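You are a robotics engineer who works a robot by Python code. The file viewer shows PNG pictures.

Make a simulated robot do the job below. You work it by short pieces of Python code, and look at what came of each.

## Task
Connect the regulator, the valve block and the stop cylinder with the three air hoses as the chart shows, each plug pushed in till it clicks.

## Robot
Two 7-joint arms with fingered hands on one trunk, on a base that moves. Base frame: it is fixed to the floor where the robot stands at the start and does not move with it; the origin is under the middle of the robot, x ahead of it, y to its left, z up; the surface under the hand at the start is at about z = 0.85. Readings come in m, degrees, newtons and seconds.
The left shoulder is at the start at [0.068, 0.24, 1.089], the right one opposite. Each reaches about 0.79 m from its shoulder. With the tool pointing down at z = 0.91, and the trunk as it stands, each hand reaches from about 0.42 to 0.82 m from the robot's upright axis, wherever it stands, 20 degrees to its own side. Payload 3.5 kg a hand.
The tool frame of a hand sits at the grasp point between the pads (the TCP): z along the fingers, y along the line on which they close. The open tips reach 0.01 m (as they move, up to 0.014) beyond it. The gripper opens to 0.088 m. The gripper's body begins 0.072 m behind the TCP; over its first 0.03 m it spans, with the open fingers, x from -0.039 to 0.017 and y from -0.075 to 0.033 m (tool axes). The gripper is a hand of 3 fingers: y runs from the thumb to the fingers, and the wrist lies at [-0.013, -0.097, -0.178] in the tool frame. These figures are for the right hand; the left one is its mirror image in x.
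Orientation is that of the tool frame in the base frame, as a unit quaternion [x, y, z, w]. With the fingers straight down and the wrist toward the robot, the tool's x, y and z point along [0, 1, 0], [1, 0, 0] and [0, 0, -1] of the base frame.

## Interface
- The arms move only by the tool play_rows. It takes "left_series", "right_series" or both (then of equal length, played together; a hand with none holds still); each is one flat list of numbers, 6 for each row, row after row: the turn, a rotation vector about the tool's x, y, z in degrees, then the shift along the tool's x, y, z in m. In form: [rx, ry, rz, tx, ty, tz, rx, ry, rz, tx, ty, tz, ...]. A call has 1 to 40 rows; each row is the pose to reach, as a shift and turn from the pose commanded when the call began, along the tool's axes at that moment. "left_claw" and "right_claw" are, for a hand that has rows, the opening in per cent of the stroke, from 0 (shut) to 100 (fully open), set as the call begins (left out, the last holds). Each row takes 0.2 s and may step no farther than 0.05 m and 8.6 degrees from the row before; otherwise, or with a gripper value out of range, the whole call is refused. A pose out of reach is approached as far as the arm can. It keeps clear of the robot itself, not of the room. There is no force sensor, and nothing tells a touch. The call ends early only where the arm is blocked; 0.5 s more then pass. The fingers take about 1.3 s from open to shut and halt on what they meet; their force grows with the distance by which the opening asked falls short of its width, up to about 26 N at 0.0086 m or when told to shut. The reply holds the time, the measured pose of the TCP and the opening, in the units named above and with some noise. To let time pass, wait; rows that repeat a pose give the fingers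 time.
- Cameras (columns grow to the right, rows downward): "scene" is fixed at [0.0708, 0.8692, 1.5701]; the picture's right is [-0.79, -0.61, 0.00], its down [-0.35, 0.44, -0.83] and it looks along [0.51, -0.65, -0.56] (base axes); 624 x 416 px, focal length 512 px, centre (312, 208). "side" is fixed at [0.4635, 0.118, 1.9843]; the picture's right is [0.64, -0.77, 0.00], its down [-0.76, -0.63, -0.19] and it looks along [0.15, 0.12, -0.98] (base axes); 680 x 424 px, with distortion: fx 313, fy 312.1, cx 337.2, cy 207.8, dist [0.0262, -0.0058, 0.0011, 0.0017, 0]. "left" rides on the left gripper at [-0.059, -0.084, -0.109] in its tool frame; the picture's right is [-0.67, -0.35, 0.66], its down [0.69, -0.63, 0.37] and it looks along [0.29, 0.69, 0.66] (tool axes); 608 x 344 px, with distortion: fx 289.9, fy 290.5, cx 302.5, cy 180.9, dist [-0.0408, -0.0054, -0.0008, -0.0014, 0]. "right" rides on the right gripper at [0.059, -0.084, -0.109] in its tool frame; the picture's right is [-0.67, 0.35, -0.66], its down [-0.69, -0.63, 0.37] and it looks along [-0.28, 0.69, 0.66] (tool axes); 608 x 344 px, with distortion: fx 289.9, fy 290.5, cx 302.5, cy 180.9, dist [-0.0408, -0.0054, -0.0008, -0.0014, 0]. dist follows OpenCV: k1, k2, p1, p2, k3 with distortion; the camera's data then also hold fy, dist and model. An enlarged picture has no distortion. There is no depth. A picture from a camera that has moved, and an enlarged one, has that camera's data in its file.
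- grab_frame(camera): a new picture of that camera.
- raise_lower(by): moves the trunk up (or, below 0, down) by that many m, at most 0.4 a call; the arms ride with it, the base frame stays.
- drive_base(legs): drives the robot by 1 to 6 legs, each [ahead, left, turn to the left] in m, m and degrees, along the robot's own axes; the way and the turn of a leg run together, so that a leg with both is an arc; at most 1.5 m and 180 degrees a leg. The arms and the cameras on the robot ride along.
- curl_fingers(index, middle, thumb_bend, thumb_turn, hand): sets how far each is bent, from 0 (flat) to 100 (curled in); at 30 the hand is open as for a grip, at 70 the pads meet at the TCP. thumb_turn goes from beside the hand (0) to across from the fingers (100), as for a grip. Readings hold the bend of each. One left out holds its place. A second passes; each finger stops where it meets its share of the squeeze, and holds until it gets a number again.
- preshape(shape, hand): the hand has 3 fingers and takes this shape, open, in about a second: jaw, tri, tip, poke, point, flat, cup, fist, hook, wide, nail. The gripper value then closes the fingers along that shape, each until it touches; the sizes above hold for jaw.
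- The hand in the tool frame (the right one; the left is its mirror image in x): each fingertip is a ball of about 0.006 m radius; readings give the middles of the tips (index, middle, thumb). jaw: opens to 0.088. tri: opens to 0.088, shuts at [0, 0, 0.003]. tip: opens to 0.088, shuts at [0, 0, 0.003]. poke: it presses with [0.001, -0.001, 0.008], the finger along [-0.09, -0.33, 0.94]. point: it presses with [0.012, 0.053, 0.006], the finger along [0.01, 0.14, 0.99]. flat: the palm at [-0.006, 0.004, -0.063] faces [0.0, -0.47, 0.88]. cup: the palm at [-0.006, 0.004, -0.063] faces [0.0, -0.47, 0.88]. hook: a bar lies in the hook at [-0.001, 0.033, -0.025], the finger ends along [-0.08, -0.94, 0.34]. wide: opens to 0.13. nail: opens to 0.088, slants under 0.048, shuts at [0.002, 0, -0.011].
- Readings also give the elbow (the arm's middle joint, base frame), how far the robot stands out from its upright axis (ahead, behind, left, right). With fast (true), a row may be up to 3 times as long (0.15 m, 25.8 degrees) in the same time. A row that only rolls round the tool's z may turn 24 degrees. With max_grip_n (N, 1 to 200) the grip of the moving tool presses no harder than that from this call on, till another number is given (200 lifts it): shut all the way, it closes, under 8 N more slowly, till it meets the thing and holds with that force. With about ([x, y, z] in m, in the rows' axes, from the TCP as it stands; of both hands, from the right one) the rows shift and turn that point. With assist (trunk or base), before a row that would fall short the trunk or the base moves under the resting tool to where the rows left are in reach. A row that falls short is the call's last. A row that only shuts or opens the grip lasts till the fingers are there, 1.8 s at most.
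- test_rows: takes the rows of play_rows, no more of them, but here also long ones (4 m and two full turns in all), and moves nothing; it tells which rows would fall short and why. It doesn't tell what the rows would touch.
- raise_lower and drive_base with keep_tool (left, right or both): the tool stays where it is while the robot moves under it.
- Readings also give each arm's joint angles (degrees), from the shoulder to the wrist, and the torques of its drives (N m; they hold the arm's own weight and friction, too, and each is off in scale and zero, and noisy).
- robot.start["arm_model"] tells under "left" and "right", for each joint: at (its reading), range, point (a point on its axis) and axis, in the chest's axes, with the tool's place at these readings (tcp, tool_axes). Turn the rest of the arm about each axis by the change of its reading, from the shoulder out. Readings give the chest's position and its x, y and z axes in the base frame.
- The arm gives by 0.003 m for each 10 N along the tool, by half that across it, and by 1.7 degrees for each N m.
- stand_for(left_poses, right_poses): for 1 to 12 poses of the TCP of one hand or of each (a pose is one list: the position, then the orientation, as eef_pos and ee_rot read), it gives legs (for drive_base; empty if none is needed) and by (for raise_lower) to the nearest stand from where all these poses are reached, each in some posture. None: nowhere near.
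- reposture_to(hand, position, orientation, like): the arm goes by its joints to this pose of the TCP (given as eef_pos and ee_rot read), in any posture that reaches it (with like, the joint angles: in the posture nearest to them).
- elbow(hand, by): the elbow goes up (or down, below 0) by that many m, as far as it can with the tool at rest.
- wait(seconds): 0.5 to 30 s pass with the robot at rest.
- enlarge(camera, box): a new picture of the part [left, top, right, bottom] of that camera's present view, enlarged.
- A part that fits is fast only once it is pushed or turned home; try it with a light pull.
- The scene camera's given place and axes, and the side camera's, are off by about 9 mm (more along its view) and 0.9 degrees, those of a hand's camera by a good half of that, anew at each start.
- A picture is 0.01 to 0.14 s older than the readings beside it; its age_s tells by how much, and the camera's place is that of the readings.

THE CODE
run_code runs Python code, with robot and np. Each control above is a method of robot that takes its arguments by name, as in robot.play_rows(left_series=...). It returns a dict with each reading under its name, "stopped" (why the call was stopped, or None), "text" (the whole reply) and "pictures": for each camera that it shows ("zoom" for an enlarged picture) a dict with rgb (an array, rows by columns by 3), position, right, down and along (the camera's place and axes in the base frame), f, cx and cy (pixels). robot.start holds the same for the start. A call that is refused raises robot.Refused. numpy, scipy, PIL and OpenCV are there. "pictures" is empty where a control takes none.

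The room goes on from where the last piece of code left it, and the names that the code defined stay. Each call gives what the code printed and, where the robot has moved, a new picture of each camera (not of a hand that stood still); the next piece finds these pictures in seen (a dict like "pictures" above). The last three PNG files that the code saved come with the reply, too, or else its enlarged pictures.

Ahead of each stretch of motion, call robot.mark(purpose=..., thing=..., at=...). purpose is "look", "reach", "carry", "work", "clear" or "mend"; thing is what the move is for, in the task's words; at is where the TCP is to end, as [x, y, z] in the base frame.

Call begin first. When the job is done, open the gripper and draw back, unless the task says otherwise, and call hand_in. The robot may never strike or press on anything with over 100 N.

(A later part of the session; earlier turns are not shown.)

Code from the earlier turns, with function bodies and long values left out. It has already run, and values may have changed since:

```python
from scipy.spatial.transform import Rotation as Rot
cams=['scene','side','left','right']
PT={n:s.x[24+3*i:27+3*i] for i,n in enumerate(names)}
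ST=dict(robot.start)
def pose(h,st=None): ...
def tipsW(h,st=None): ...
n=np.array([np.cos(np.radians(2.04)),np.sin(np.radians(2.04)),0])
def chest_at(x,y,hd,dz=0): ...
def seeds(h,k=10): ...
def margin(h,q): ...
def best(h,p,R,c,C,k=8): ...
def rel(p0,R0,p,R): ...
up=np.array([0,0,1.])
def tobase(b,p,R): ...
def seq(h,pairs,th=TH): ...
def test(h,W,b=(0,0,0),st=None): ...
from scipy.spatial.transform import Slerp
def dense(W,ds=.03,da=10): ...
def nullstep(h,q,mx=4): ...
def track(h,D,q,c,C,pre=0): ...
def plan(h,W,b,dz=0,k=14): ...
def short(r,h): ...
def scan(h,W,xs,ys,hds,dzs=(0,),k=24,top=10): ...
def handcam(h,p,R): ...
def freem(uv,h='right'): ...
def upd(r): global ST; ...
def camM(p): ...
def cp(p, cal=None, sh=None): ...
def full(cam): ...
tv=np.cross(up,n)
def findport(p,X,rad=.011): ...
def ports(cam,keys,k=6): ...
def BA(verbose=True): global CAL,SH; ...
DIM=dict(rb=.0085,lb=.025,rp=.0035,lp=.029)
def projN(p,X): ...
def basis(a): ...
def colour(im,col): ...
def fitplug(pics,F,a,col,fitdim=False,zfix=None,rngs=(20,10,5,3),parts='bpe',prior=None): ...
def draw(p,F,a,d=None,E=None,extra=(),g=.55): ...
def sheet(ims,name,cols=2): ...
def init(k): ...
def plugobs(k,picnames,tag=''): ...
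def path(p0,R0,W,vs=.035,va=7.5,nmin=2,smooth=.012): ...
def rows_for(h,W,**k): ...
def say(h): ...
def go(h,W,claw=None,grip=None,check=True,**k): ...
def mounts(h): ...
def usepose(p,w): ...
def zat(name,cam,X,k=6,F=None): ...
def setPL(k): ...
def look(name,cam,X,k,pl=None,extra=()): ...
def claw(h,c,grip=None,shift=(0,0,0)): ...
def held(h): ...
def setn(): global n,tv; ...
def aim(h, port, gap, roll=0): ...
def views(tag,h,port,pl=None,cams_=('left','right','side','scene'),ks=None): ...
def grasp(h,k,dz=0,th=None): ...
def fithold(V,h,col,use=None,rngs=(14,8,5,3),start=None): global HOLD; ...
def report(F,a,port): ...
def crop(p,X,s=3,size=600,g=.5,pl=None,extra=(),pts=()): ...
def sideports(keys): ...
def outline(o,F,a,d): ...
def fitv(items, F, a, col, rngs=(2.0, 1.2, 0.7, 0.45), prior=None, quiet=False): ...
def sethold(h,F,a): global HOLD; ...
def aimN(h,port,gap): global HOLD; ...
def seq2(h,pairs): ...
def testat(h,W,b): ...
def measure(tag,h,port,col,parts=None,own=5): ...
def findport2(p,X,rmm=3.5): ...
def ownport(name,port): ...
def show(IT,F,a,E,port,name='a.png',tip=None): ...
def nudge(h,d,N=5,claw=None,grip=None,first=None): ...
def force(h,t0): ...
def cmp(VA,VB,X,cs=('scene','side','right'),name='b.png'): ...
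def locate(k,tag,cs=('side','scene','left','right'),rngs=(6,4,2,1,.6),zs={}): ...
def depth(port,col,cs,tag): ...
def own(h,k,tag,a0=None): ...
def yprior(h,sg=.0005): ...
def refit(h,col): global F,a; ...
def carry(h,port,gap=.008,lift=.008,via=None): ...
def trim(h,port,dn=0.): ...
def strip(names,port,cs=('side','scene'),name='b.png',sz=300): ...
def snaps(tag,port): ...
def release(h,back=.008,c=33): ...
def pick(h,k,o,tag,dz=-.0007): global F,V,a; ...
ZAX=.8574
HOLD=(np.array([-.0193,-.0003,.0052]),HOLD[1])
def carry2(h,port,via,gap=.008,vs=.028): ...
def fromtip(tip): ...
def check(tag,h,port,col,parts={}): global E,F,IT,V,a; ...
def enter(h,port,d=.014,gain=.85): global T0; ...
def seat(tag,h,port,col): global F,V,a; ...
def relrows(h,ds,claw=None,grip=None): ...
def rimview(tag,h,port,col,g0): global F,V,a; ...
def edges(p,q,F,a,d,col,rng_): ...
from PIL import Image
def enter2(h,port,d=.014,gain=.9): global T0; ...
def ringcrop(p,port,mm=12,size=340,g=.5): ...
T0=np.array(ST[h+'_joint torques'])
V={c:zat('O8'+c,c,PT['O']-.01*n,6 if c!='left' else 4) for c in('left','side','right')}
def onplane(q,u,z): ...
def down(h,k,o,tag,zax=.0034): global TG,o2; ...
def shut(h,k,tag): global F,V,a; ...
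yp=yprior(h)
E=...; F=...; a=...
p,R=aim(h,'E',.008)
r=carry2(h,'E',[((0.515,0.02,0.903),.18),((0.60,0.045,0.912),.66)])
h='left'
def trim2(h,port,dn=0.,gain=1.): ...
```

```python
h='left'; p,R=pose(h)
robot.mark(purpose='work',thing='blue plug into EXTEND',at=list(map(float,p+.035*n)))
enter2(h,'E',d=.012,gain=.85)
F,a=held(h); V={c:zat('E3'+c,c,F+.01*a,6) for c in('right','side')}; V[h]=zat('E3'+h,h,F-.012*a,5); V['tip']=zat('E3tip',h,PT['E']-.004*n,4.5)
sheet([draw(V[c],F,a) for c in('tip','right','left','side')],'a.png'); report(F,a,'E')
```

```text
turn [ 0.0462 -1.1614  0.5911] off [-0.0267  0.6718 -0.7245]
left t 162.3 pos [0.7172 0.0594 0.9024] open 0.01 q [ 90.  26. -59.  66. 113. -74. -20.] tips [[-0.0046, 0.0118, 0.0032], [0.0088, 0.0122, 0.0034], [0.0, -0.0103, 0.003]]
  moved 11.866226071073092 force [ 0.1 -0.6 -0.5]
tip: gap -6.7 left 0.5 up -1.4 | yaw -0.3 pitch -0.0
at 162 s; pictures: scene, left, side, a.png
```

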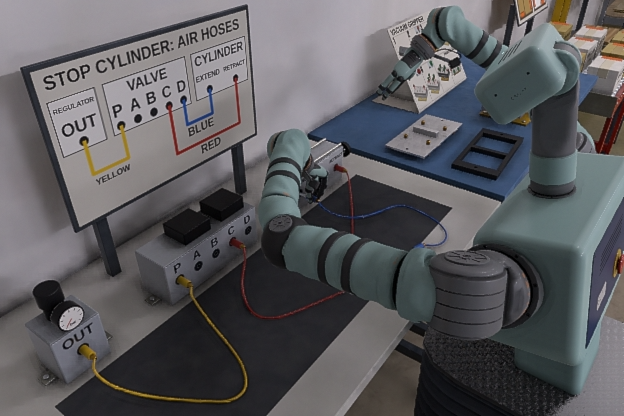

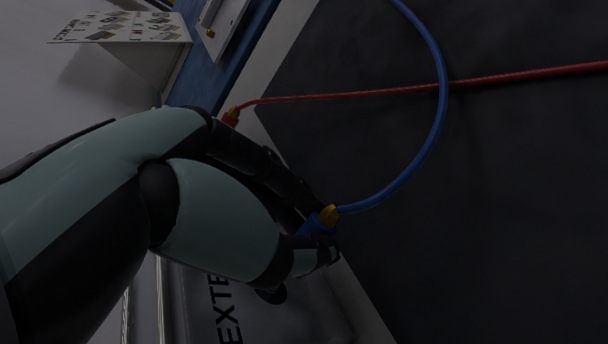

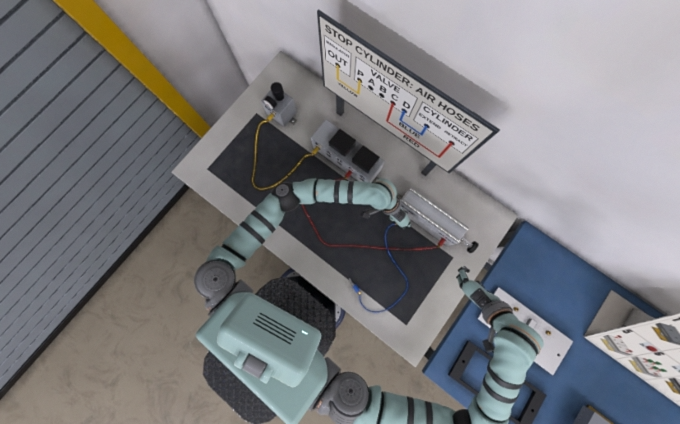

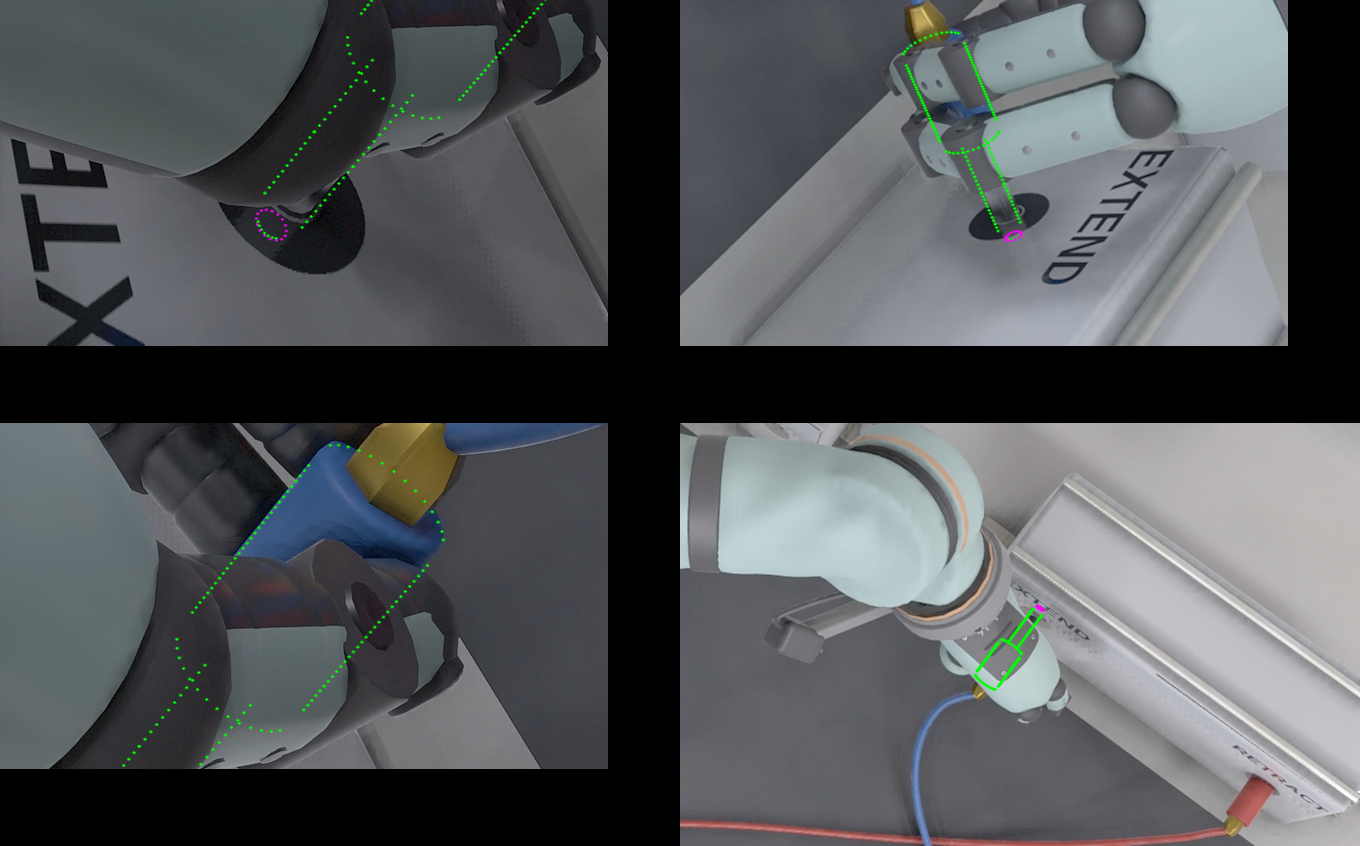

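```python
h='left'
nudge(h,.0138*n,N=5); print('total force',force(h,T0))
def rimview2(tag,h,port,col,g0,cs):
    global V,F,a
    o='right' if h=='left' else 'left'
    X=PT[port]-(g0+.02)*n; V={c:zat(tag+c,c,X,4 if c==h else 6) for c in cams}
    IT=[(V[c],pp,1. if c==o else .4) for c,pp in cs.items() if V[c] is not None]
    pr=lambda FF,aa:np.array([(FF-PT[port])@tv/.0003,(FF-PT[port])[2]/.0003,aa@tv/.02,aa[2]/.02])
    F,a,E=fitv(IT,PT[port]-g0*n,n,col,rngs=(3,2,1.2,.7),prior=pr); print('gap %.1f'%((PT[port]-F)@n*1e3)); report(F,a,port)
    p=V[h]; usepose(p,1); p['shot']=None
    F1,a1,E1=fitv([(p,'be',.01)],F,a,col,rngs=(4,2.5,1.2,.6),prior=lambda FF,aa:np.r_[(FF-F)/.0012,(aa-a)/.01])
    print('own-camera shift',np.round([(F1-F)@n*1e3,(F1-F)@tv*1e3,(F1-F)[2]*1e3],1))
    for nm,FF in(('reading',F),('own cam',F1)):
        rim=FF-DIM['lb']*a; print(nm,[np.round([(t-rim)@n*1e3,(t-rim)@tv*1e3,(t-rim)[2]*1e3],1).tolist() for t in tipsW(h)])
    sheet([draw(V[c],*((F1,a1) if c==h else(F,a)),extra=tipsW(h)) for c in cams if V[c] is not None],'a.png')
rimview2('E4',h,'E','b',.0115,{'right':'be'})
```

```text
left t 163.7 pos [0.7297 0.0593 0.9041] open 0.01 q [ 90.  24. -58.  60. 115. -76. -24.] tips [[-0.0046, 0.0118, 0.0032], [0.0088, 0.0122, 0.0034], [-0.0008, -0.0104, 0.0037]]
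  moved n/left/up mm [12.5 -0.6  1.7] force n/left/up [6.3 1.4 0.7]
total force [6.3 0.8 0.2]
edges ['11/11'] off [[-0.9, 0.3]] tip sd [0.98 0.56 0.5 ]
gap 11.1
tip: gap -18.6 left -0.3 up -0.4 | yaw -0.4 pitch -0.6
edges ['25/25'] off [[0.0, -0.0]] tip sd [0.25 0.5  0.48]
own-camera shift [-0.3 -0.6 -0.6]
reading [[2.1, -10.3, 0.2], [15.4, -11.4, 1.8], [7.1, 11.6, 0.3]]
own cam [[2.4, -9.7, 0.8], [15.7, -10.8, 2.4], [7.4, 12.3, 0.9]]
at 164 s; pictures: scene, left, side, a.png
```

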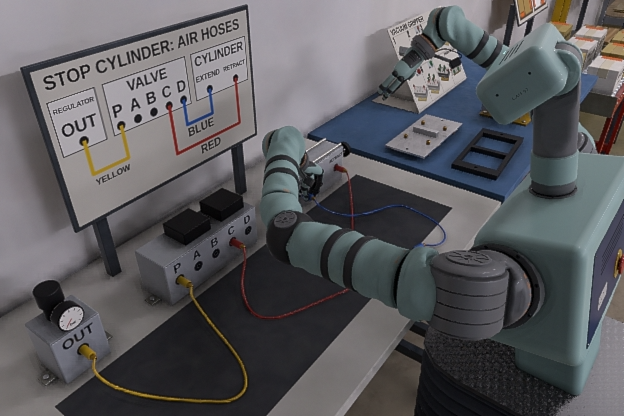

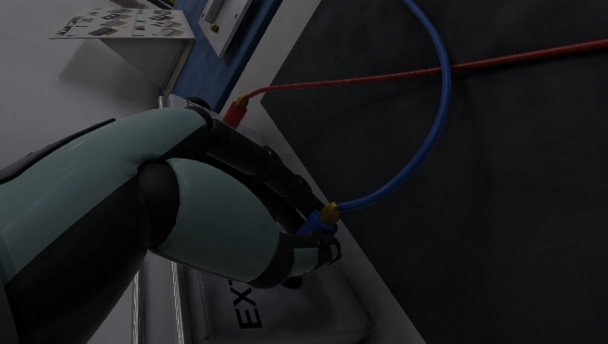

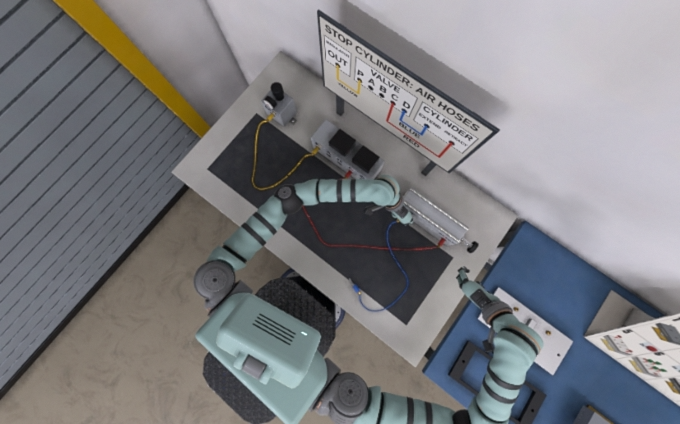

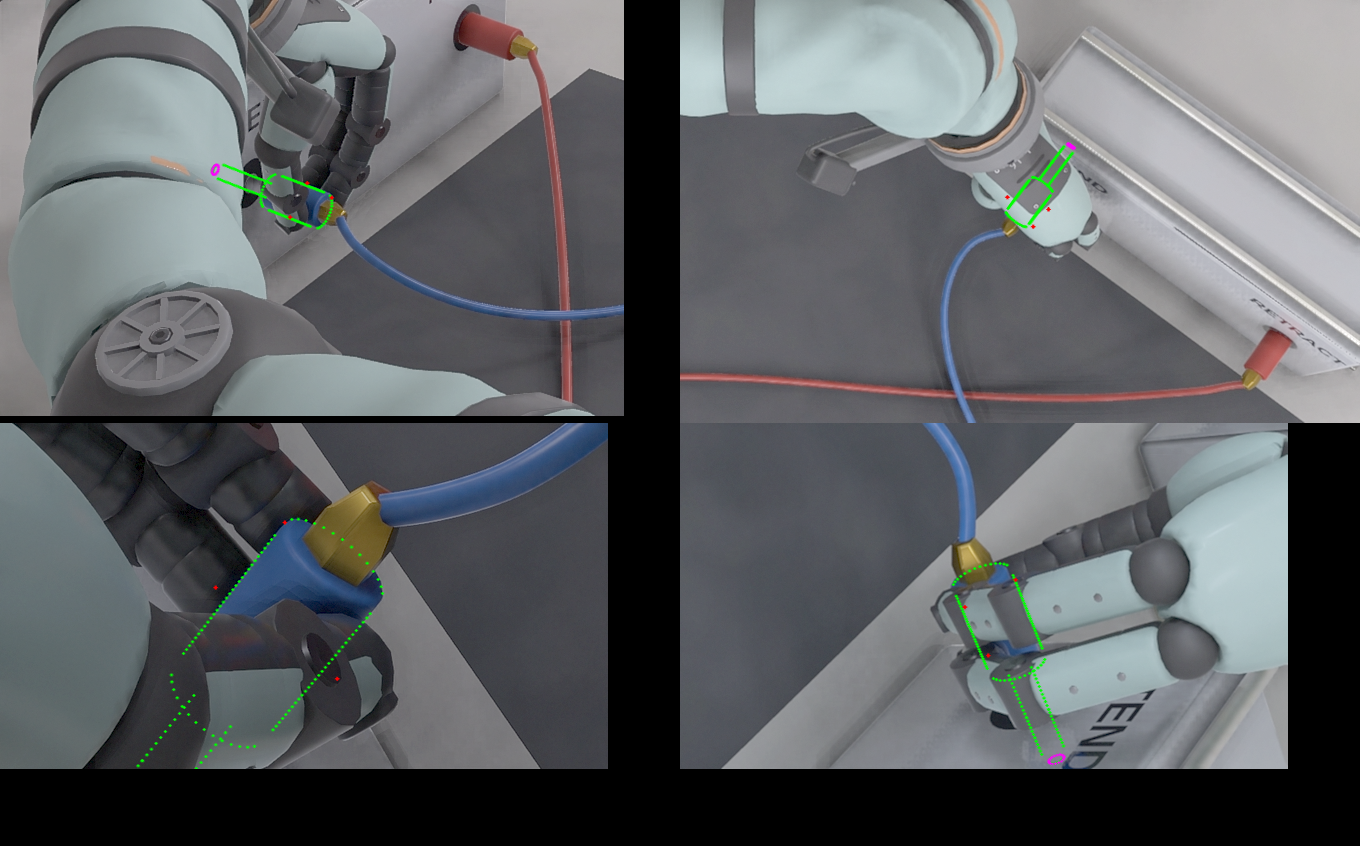

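```python
h='left'
relrows(h,[(-1.3,0,0),(-2.5,0,0),(-6.5,0,-.1),(-10.8,0,-.2),(-11.8,0,-.2)],claw=26)
print(force(h,T0))
rimview2('E5',h,'E','b',.0112,{'right':'be','scene':'be'})
```

```text
left t 165.1 pos [0.7196 0.0592 0.9034] open 0.0199 q [ 90.  25. -58.  65. 113. -75. -21.] tips [[-0.0048, 0.0177, 0.004], [0.0092, 0.0175, 0.0032], [-0.0001, -0.0183, 0.0026]]
[-0.9  0.9  0.6]
edges ['7/7', '26/28'] off [[-0.0, 0.0], [-0.1, 0.3]] tip sd [0.52 0.52 0.54]
gap 11.8
tip: gap -17.9 left 0.1 up -0.2 | yaw 0.0 pitch -0.1
edges ['24/25'] off [[-0.0, -0.0]] tip sd [0.48 0.73 0.78]
own-camera shift [-0.1 -0.7 -0.3]
reading [[-7.6, -15.9, -1.1], [6.2, -16.3, 1.6], [-1.4, 19.9, 1.1]]
own cam [[-7.5, -15.2, -0.9], [6.3, -15.6, 1.9], [-1.3, 20.6, 1.4]]
at 165 s; pictures: scene, left, side, a.png
```

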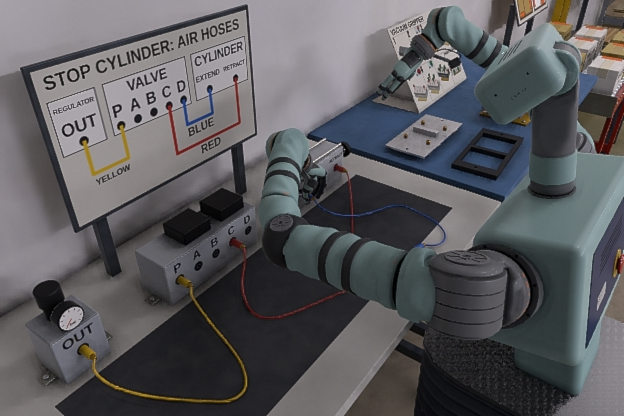

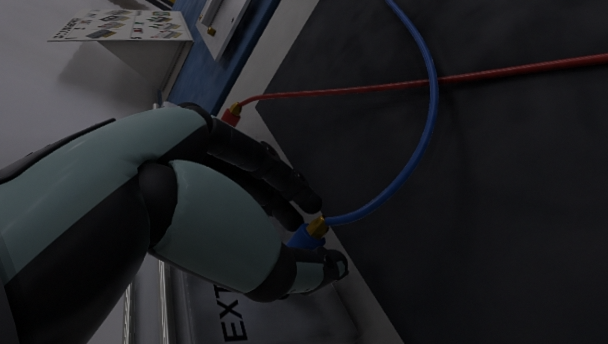

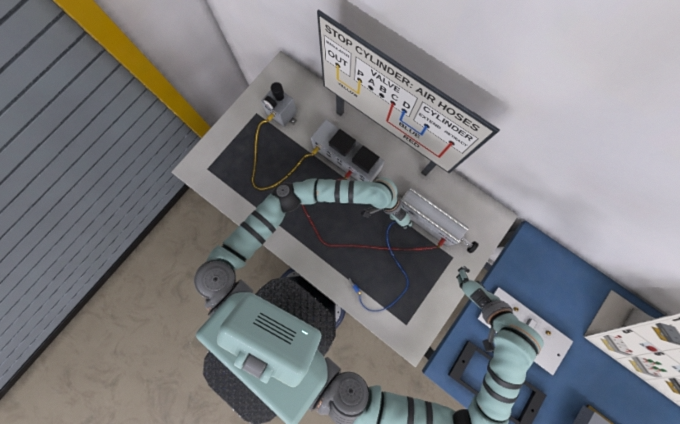

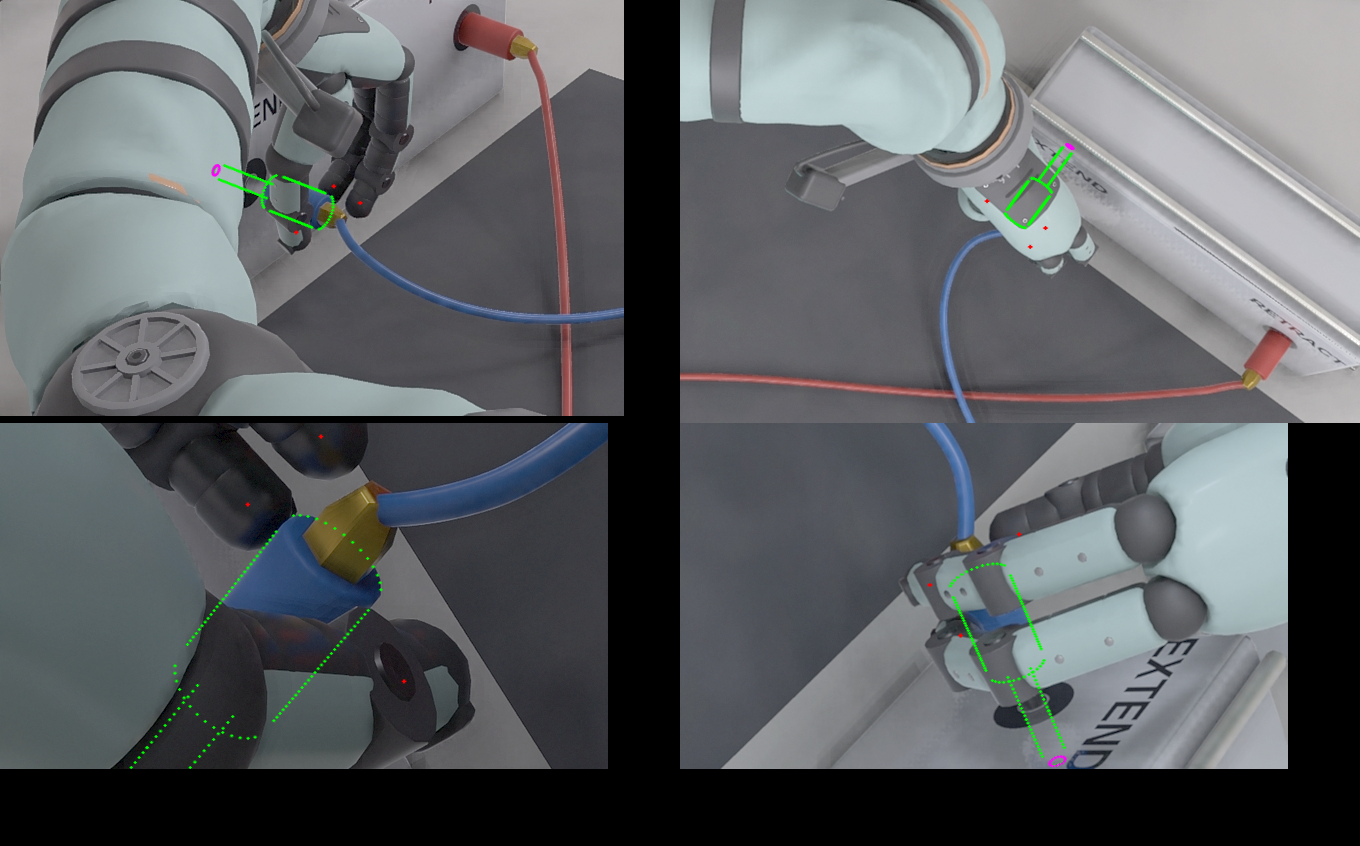

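```python
h='left'; T0=np.array(ST[h+'_joint torques'])
claw(h,0,grip=14,shift=-.001*n-.0016*tv); claw(h,0,grip=14); print(force(h,T0))
rim=F-DIM['lb']*a; tp=[np.round([(t-rim)@n*1e3,(t-rim)@tv*1e3,(t-rim)[2]*1e3],1).tolist() for t in tipsW(h)]; print(tp)
if .003<ST['left_opening']<.0105 and tp[2][0]<0:
    nudge(h,.018*n-.0004*up,N=8); print('total',force(h,T0))
    rimview2('E6',h,'E','b',.003,{'right':'be','scene':'be'})
```

```text
left t 165.7 pos [0.7186 0.0566 0.9028] open 0.0093 q [ 90.  25. -58.  64. 113. -75. -21.] tips [[-0.0054, 0.0096, 0.0033], [0.0103, 0.0124, 0.0039], [0.0008, -0.0127, 0.0035]]
left t 166.4 pos [0.7183 0.0566 0.9028] open 0.0097 q [ 90.  25. -58.  64. 113. -75. -21.] tips [[-0.005, 0.008, 0.0024], [0.0089, 0.0112, 0.003], [-0.0025, -0.0075, 0.0021]]
[ 2.1 -1.2 -0.6]
[[-8.9, -8.7, -0.1], [4.7, -12.6, 1.2], [-5.8, 6.7, 0.6]]
left t 168.4 pos [0.7352 0.0576 0.9052] open 0.0093 q [ 91.  22. -57.  57. 115. -76. -25.] tips [[-0.005, 0.008, 0.0024], [0.0081, 0.01, 0.0029], [-0.0067, -0.0081, 0.0014]]
  moved n/left/up mm [16.9  0.3  2.4] force n/left/up [10.1 -0.7 -0.3]
total [12.2 -1.8 -0.8]
edges ['4/4', '24/31'] off [[-1.3, 0.6], [0.1, -0.2]] tip sd [0.53 0.58 0.54]
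gap 4.3
tip: gap -25.4 left -0.1 up 0.1 | yaw 0.1 pitch 0.2
edges ['8/9'] off [[-0.0, 0.0]] tip sd [0.52 0.48 0.89]
own-camera shift [3.7 0.8 1.9]
reading [[0.4, -8.1, 2.4], [13.4, -10.8, 3.6], [-0.6, 8.1, 3.2]]
own cam [[-3.2, -8.9, 0.5], [9.7, -11.6, 1.7], [-4.2, 7.3, 1.3]]
at 168 s; pictures: scene, left, side, a.png
```

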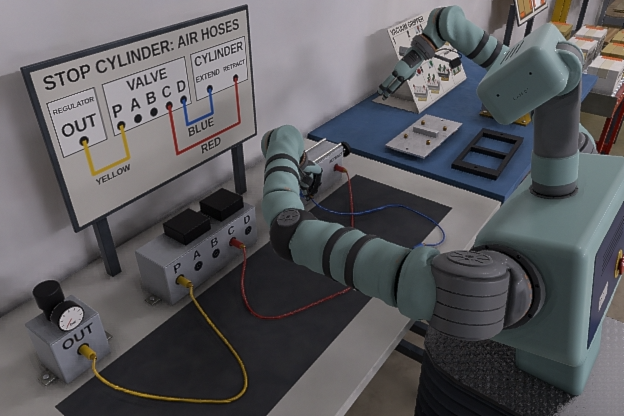

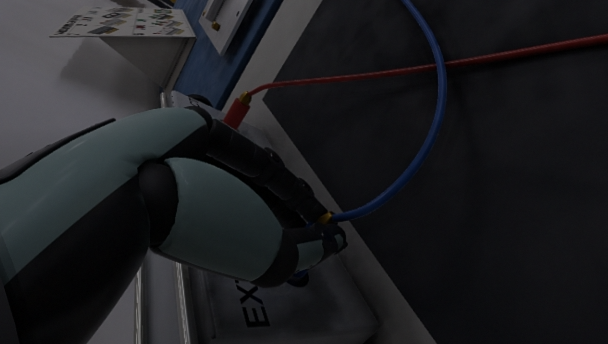

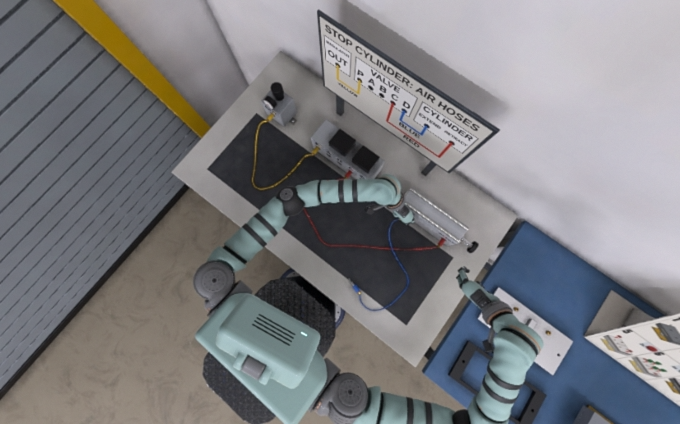

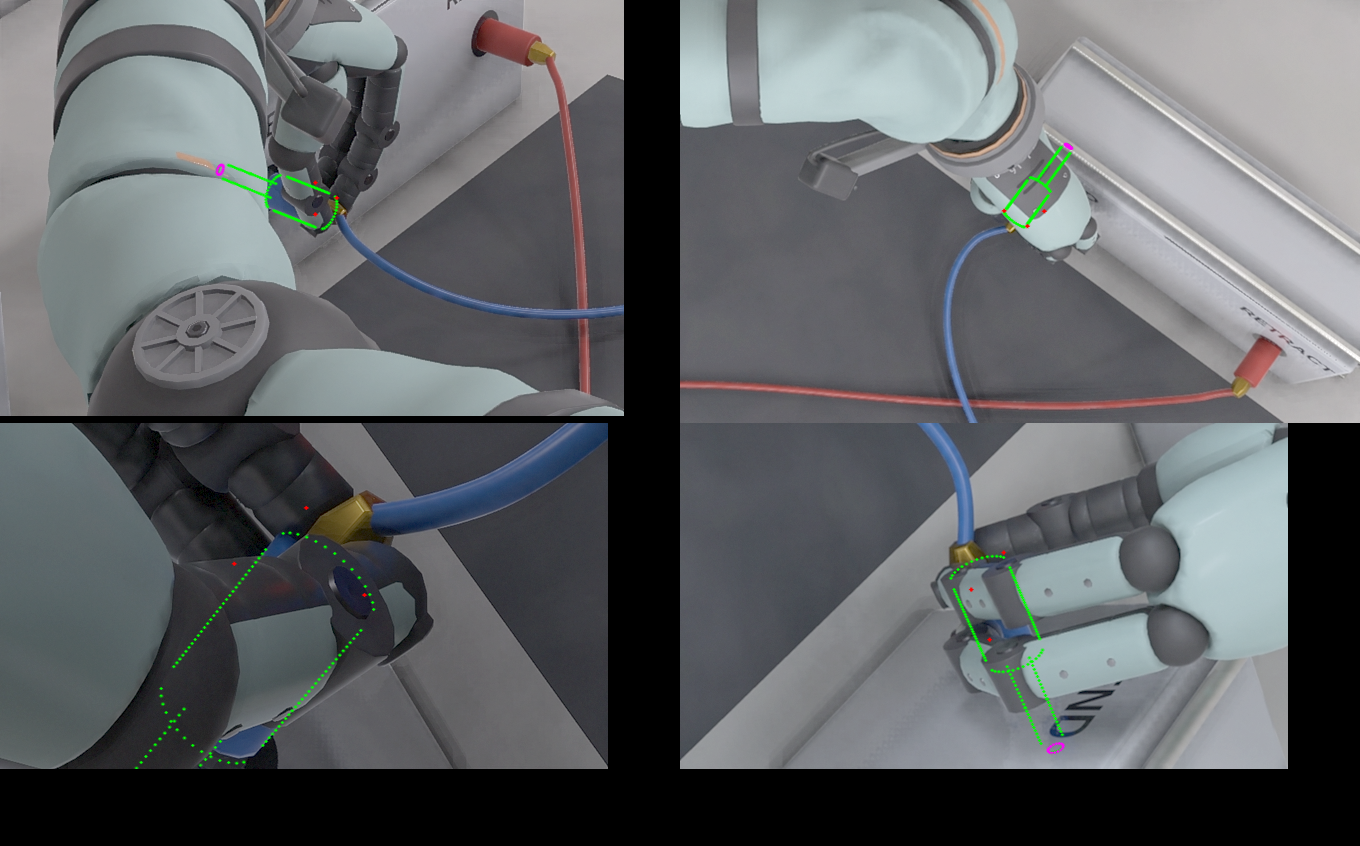

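```python
h='left'
pa=zat('E6port','left',PT['E']-.003*n,6)
nudge(h,.0062*n-.0005*up,N=4); print('total',force(h,T0))
pb=zat('E7port','left',PT['E']-.003*n,6)
for c in('scene','side','right'): zat('E7'+c,c,PT['E']-.02*n,6)
sheet([ringcrop(p,'E',mm=14,size=450,g=.45) for p in(pa,pb)],'a.png',2)
strip(['E6','E7'],'E',cs=('side','scene','right'))
```

```text
left t 169.5 pos [0.7368 0.0577 0.9047] open 0.0092 q [ 91.  21. -57.  54. 116. -77. -27.] tips [[-0.005, 0.008, 0.0024], [0.0081, 0.01, 0.0029], [-0.0078, -0.008, 0.0024]]
  moved n/left/up mm [ 1.6  0.  -0.5] force n/left/up [ 8.6 -1.2 -1.2]
total [20.8 -2.8 -2. ]
at 169 s; pictures: scene, left, side, a.png, b.png
```

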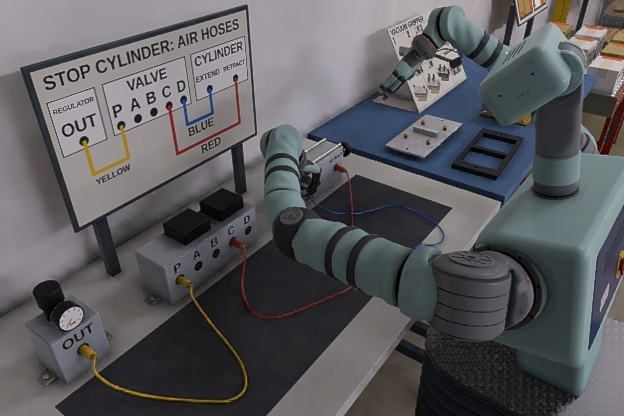

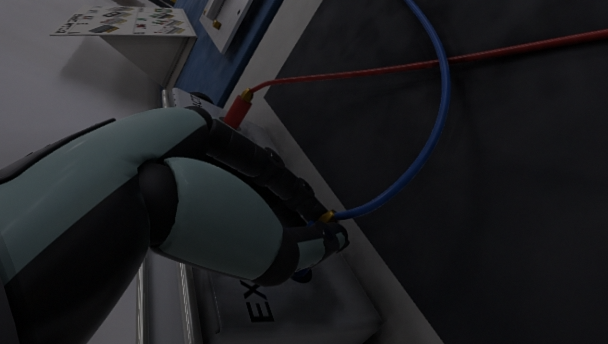

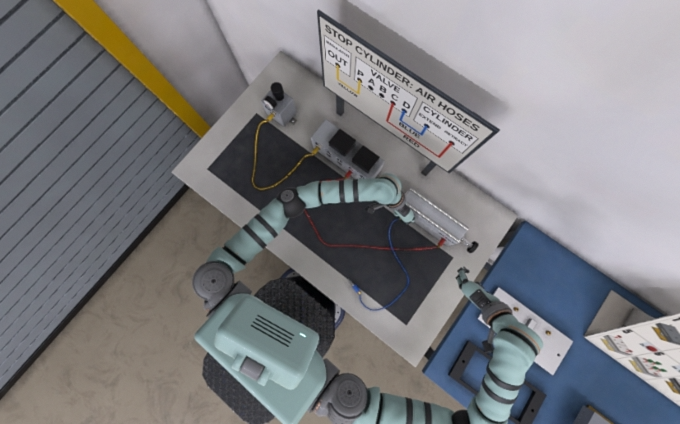

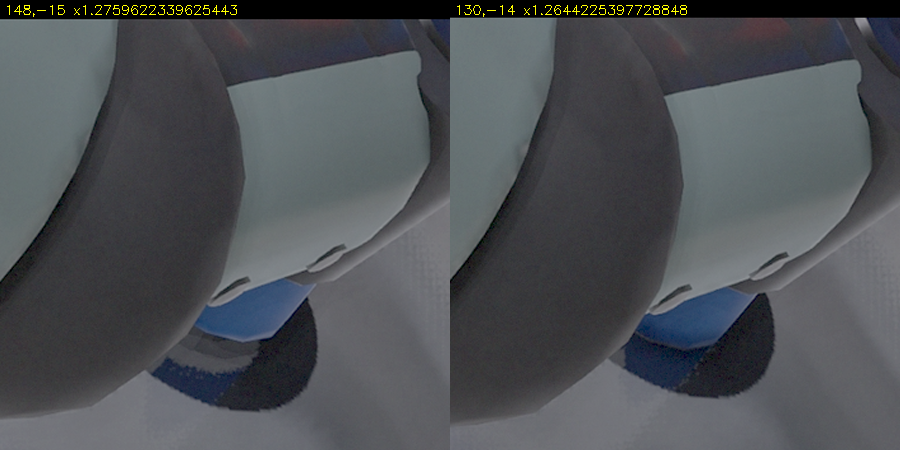

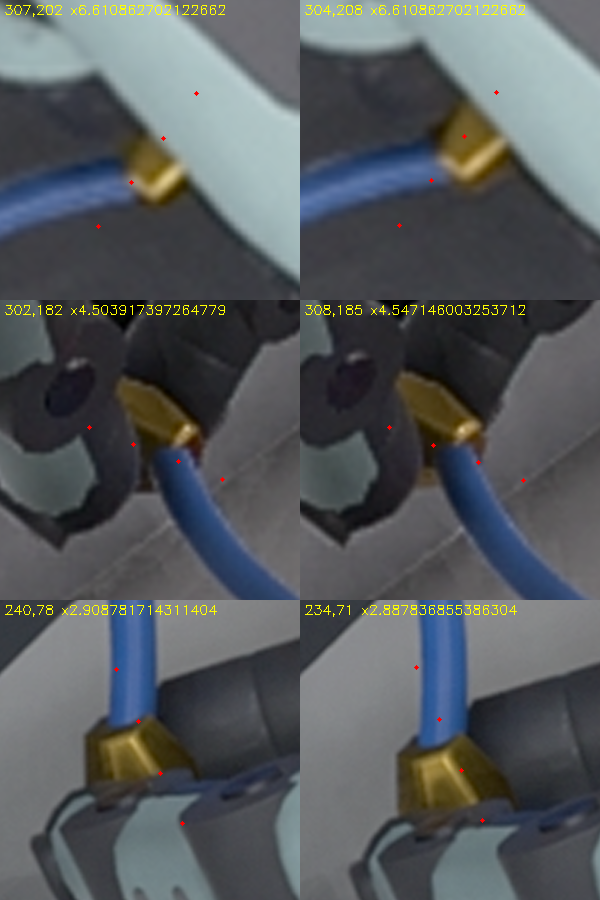

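```python
locate('b2','b2b',cs=('side',),rngs=(6,4,2,1,.6))
pz=zat('bloop2','side',np.array([.55,.05,.85]),2.5); Image.fromarray(pz['rgb']).save('c.png')
```

```text
edges ['127/135'] off [[-0.0, 0.0]] tip sd [0.58 0.58 0.7 ]
b2 [0.4456 0.0347 0.8573] [-1.2185  1.782   0.2198] head 78.98615285544106
at 169 s; pictures: a.png, c.png
```

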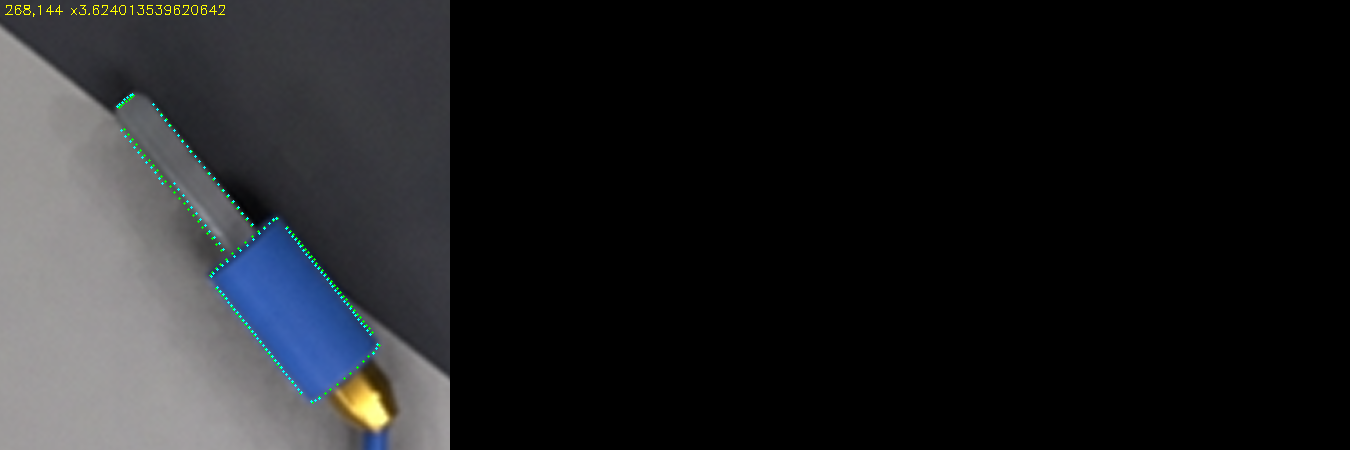

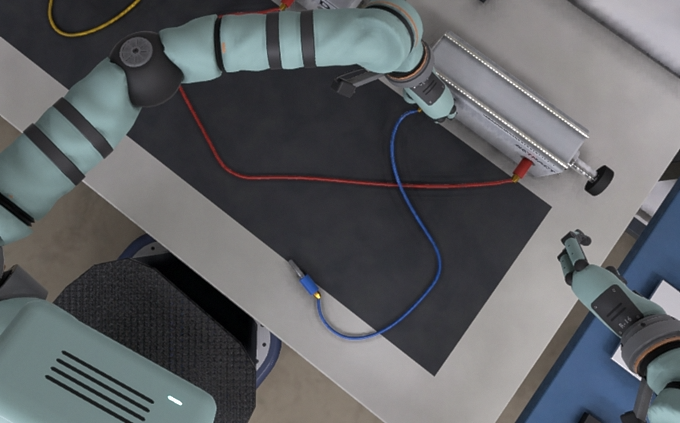

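```python
h='left'; pg,Rgr=grasp(h,'b2')
robot.mark(purpose='clear',thing='blue plug in EXTEND',at=list(map(float,pose(h)[0]-.012*n+.03*up)))
release(h,.012,31)
p,R=pose(h); mid=Slerp([0,1],Rot.concatenate([R,Rgr]))
robot.mark(purpose='reach',thing='second blue plug',at=list(map(float,pg)))
r=go(h,[(p+.028*up-.003*n,R),(np.array([.68,.058,.95]),mid(.12)),(np.array([.56,.04,.945]),mid(.62)),(pg+np.array([.012,.002,.05]),mid(.96)),(pg+.022*up,Rgr)],claw=29,vs=.036,va=7)
if r:
    o=own(h,'b2','b2o'); p,R=pose(h); print('in hand',R.inv().apply(o[0]-p)*1e3)
    depth('E','b',['right','side','scene'],'dE1')
```

```text
left t 170.7 pos [0.7313 0.0587 0.9019] open 0.0279 q [ 90.  23. -57.  60. 114. -76. -24.] tips [[-0.0048, 0.0187, 0.0031], [0.0097, 0.0191, 0.0029], [-0.0015, -0.0197, 0.0026]]
left t 174.2 pos [0.445  0.0182 0.8827] open 0.0257 q [ 124.   10.  -93.  118.  100. -105.  158.] tips [[-0.0038, 0.0186, 0.0042], [0.0094, 0.0181, 0.0037], [-0.0004, -0.0187, 0.002]]
  err mm [2.8207 1.0088 0.4277] deg [ 0.4338 -0.0272 -0.1217] 15 rows
edges ['57/57'] off [[0.0, 0.0]] tip sd [0.26 0.14 0.3 ]
own [0.4473 0.0348 0.8562] [ 1.683   0.1002 -1.0366] 79.38307463632893
in hand [13.6195 -0.9524 28.168 ]
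D 3.5 0.0107; R none; 
edges ['78/80', '78/79', '74/75'] off [[-0.0, -0.3], [0.2, 0.2], [0.2, -0.2]] tip sd [0.21 0.26 0.3 ]
E shoulder gap mm 0.3 yaw -0.2 pitch 0.6
at 174 s; pictures: scene, left, side, a.png, d_E.png
```

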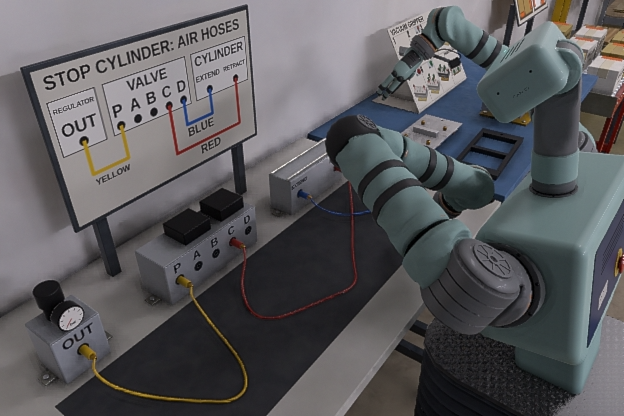

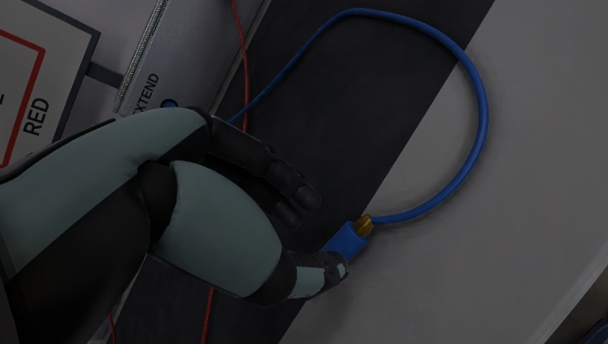

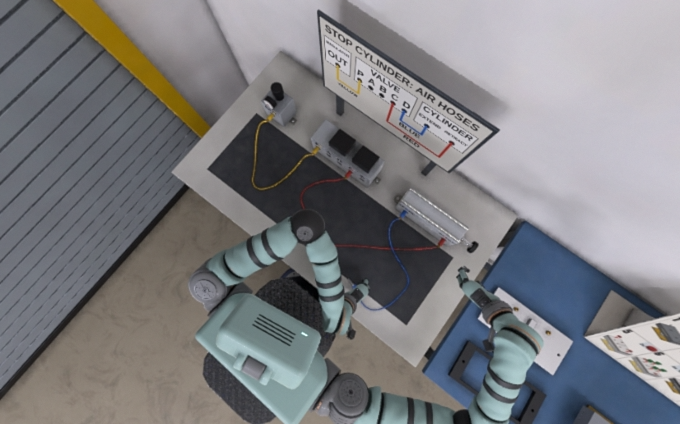

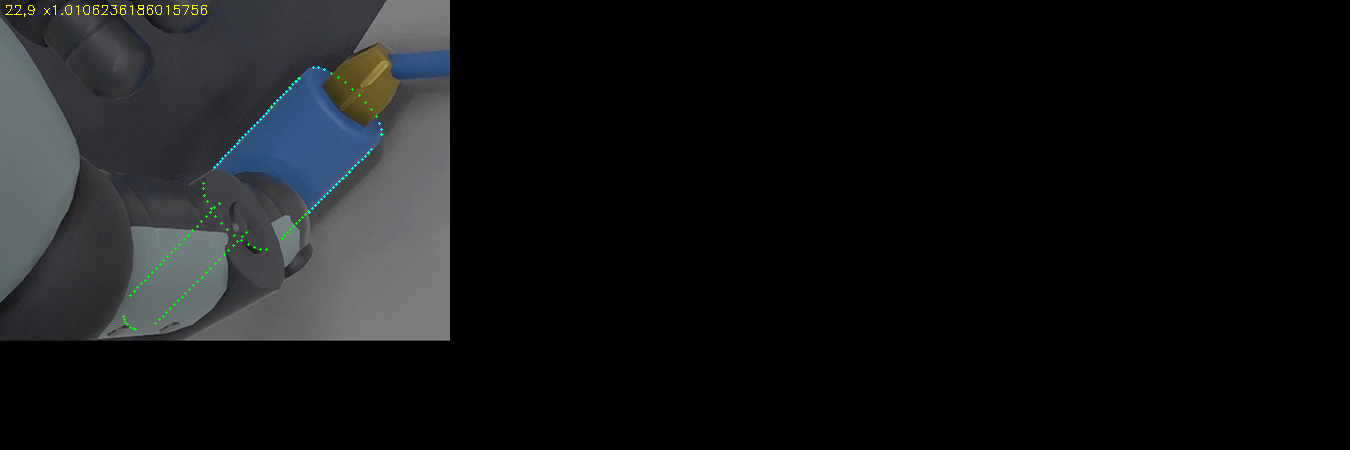

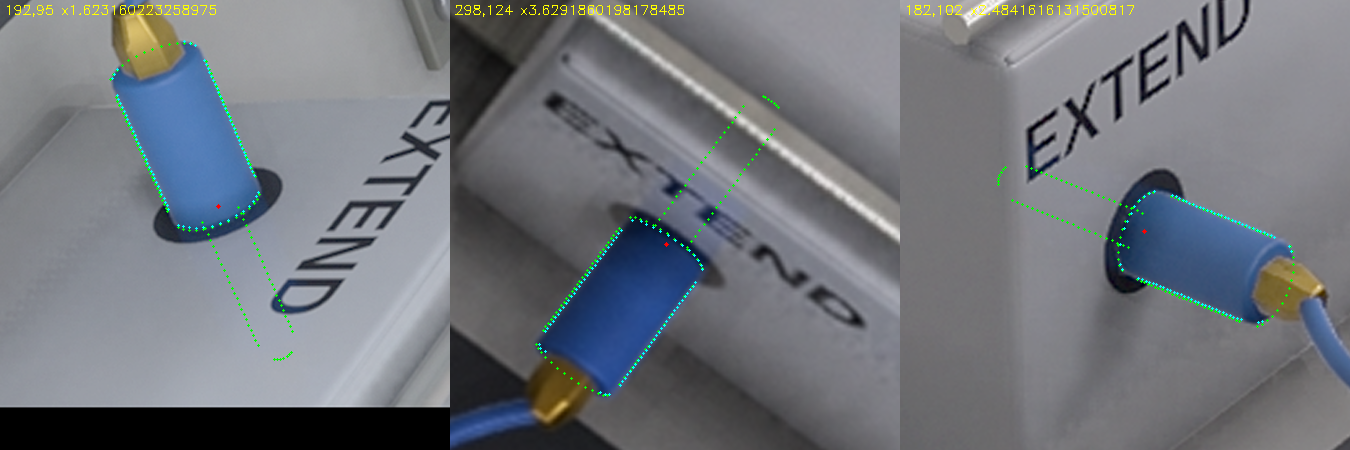

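```python
down('left','b2',o,'b2o2',zax=.0030)
```

```text
left t 175.2 pos [0.4426 0.0155 0.8605] open 0.0257 q [ 122.    7.  -96.  117.   97. -104.  160.] tips [[-0.0048, 0.0189, 0.0036], [0.0094, 0.0181, 0.0037], [-0.0004, -0.0187, 0.002]]
  err mm [-1.3834 -1.7683  1.2643] deg [-0.1439 -0.0746 -0.1151] 4 rows
  force [-1.7 -0.5 -6.4]
edges ['52/55'] off [[0.0, 0.0]] tip sd [0.3  0.16 0.28]
own [0.4484 0.0343 0.8562] [ 1.1674 -0.4478 -0.065 ] 79.11358763209834
in hand [19.0263  2.217   6.3129] [0.9948 0.0027 0.1013] axis at TCP y,z [2.1654 4.3748]
at 175 s; pictures: scene, left, side, a.png
```

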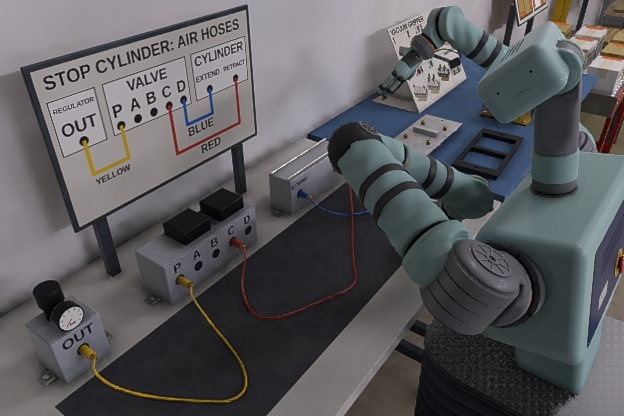

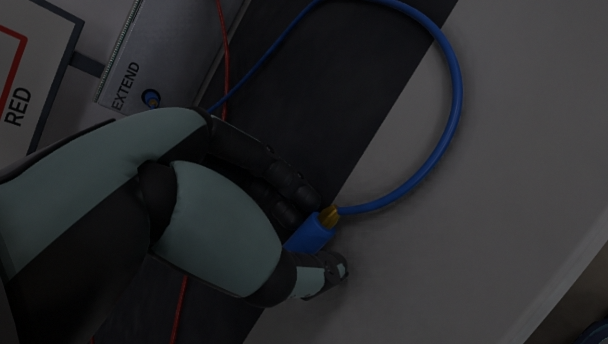

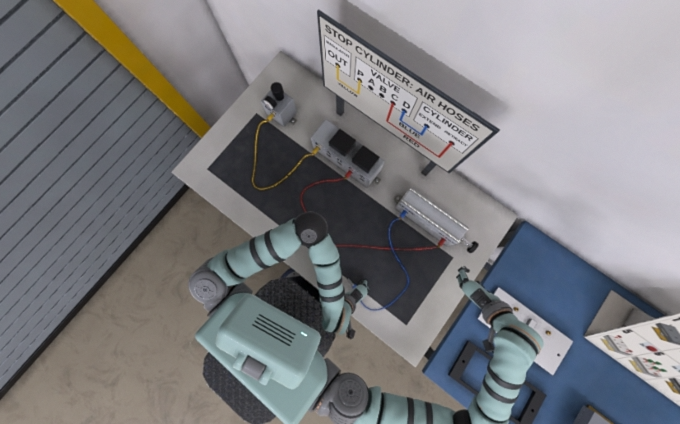

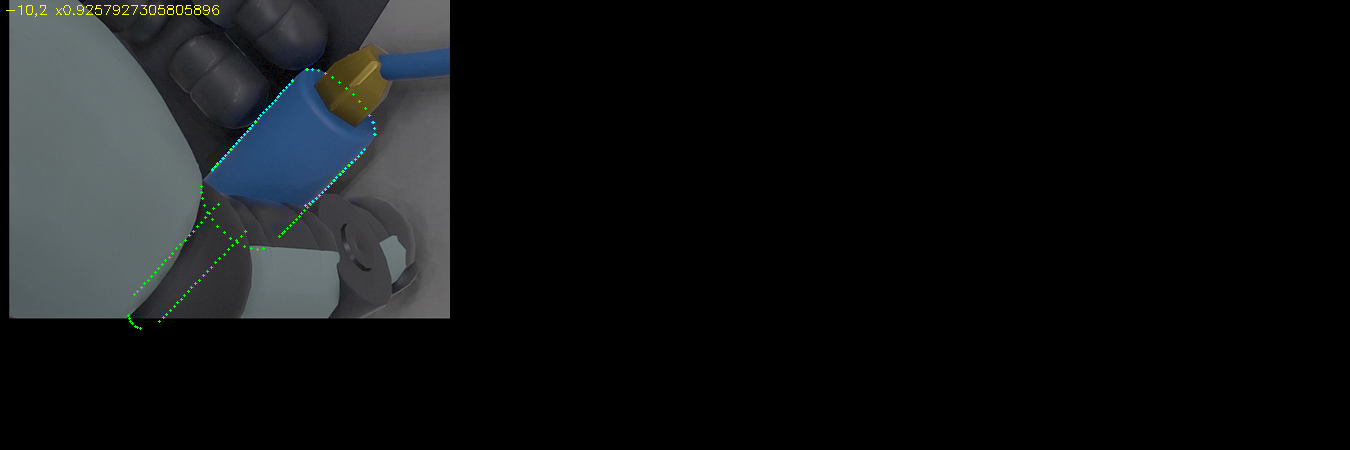

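```python
h='left'; a=o2[1]; p,R=pose(h); yw=R.apply([0,1,0])
claw(h,0,grip=14,shift=.0012*up+.0013*a+.0017*yw)
shut(h,'b2','b2g')
```

```text
left t 175.9 pos [0.4425 0.0159 0.8614] open 0.0136 q [ 122.    8.  -96.  117.   97. -104.  160.] tips [[-0.0051, 0.0132, 0.0043], [0.0093, 0.011, 0.0032], [0.0, -0.0133, 0.0025]]
left t 176.6 pos [0.4421 0.016  0.8611] open 0.0101 q [ 122.    8.  -96.  117.   97. -104.  160.] tips [[-0.0054, 0.0093, 0.0027], [0.0101, 0.0092, 0.0022], [-0.0002, -0.0121, 0.0015]]
  force [-1.4  1.4 -0.2]
edges ['27/27'] off [[-0.0, -0.0]] tip sd [0.99 0.21 1.03]
(array([ 0.0188, -0.0022,  0.006 ]), array([ 0.9938, -0.0513,  0.0988]))
at 177 s; pictures: scene, left, side, a.png
```

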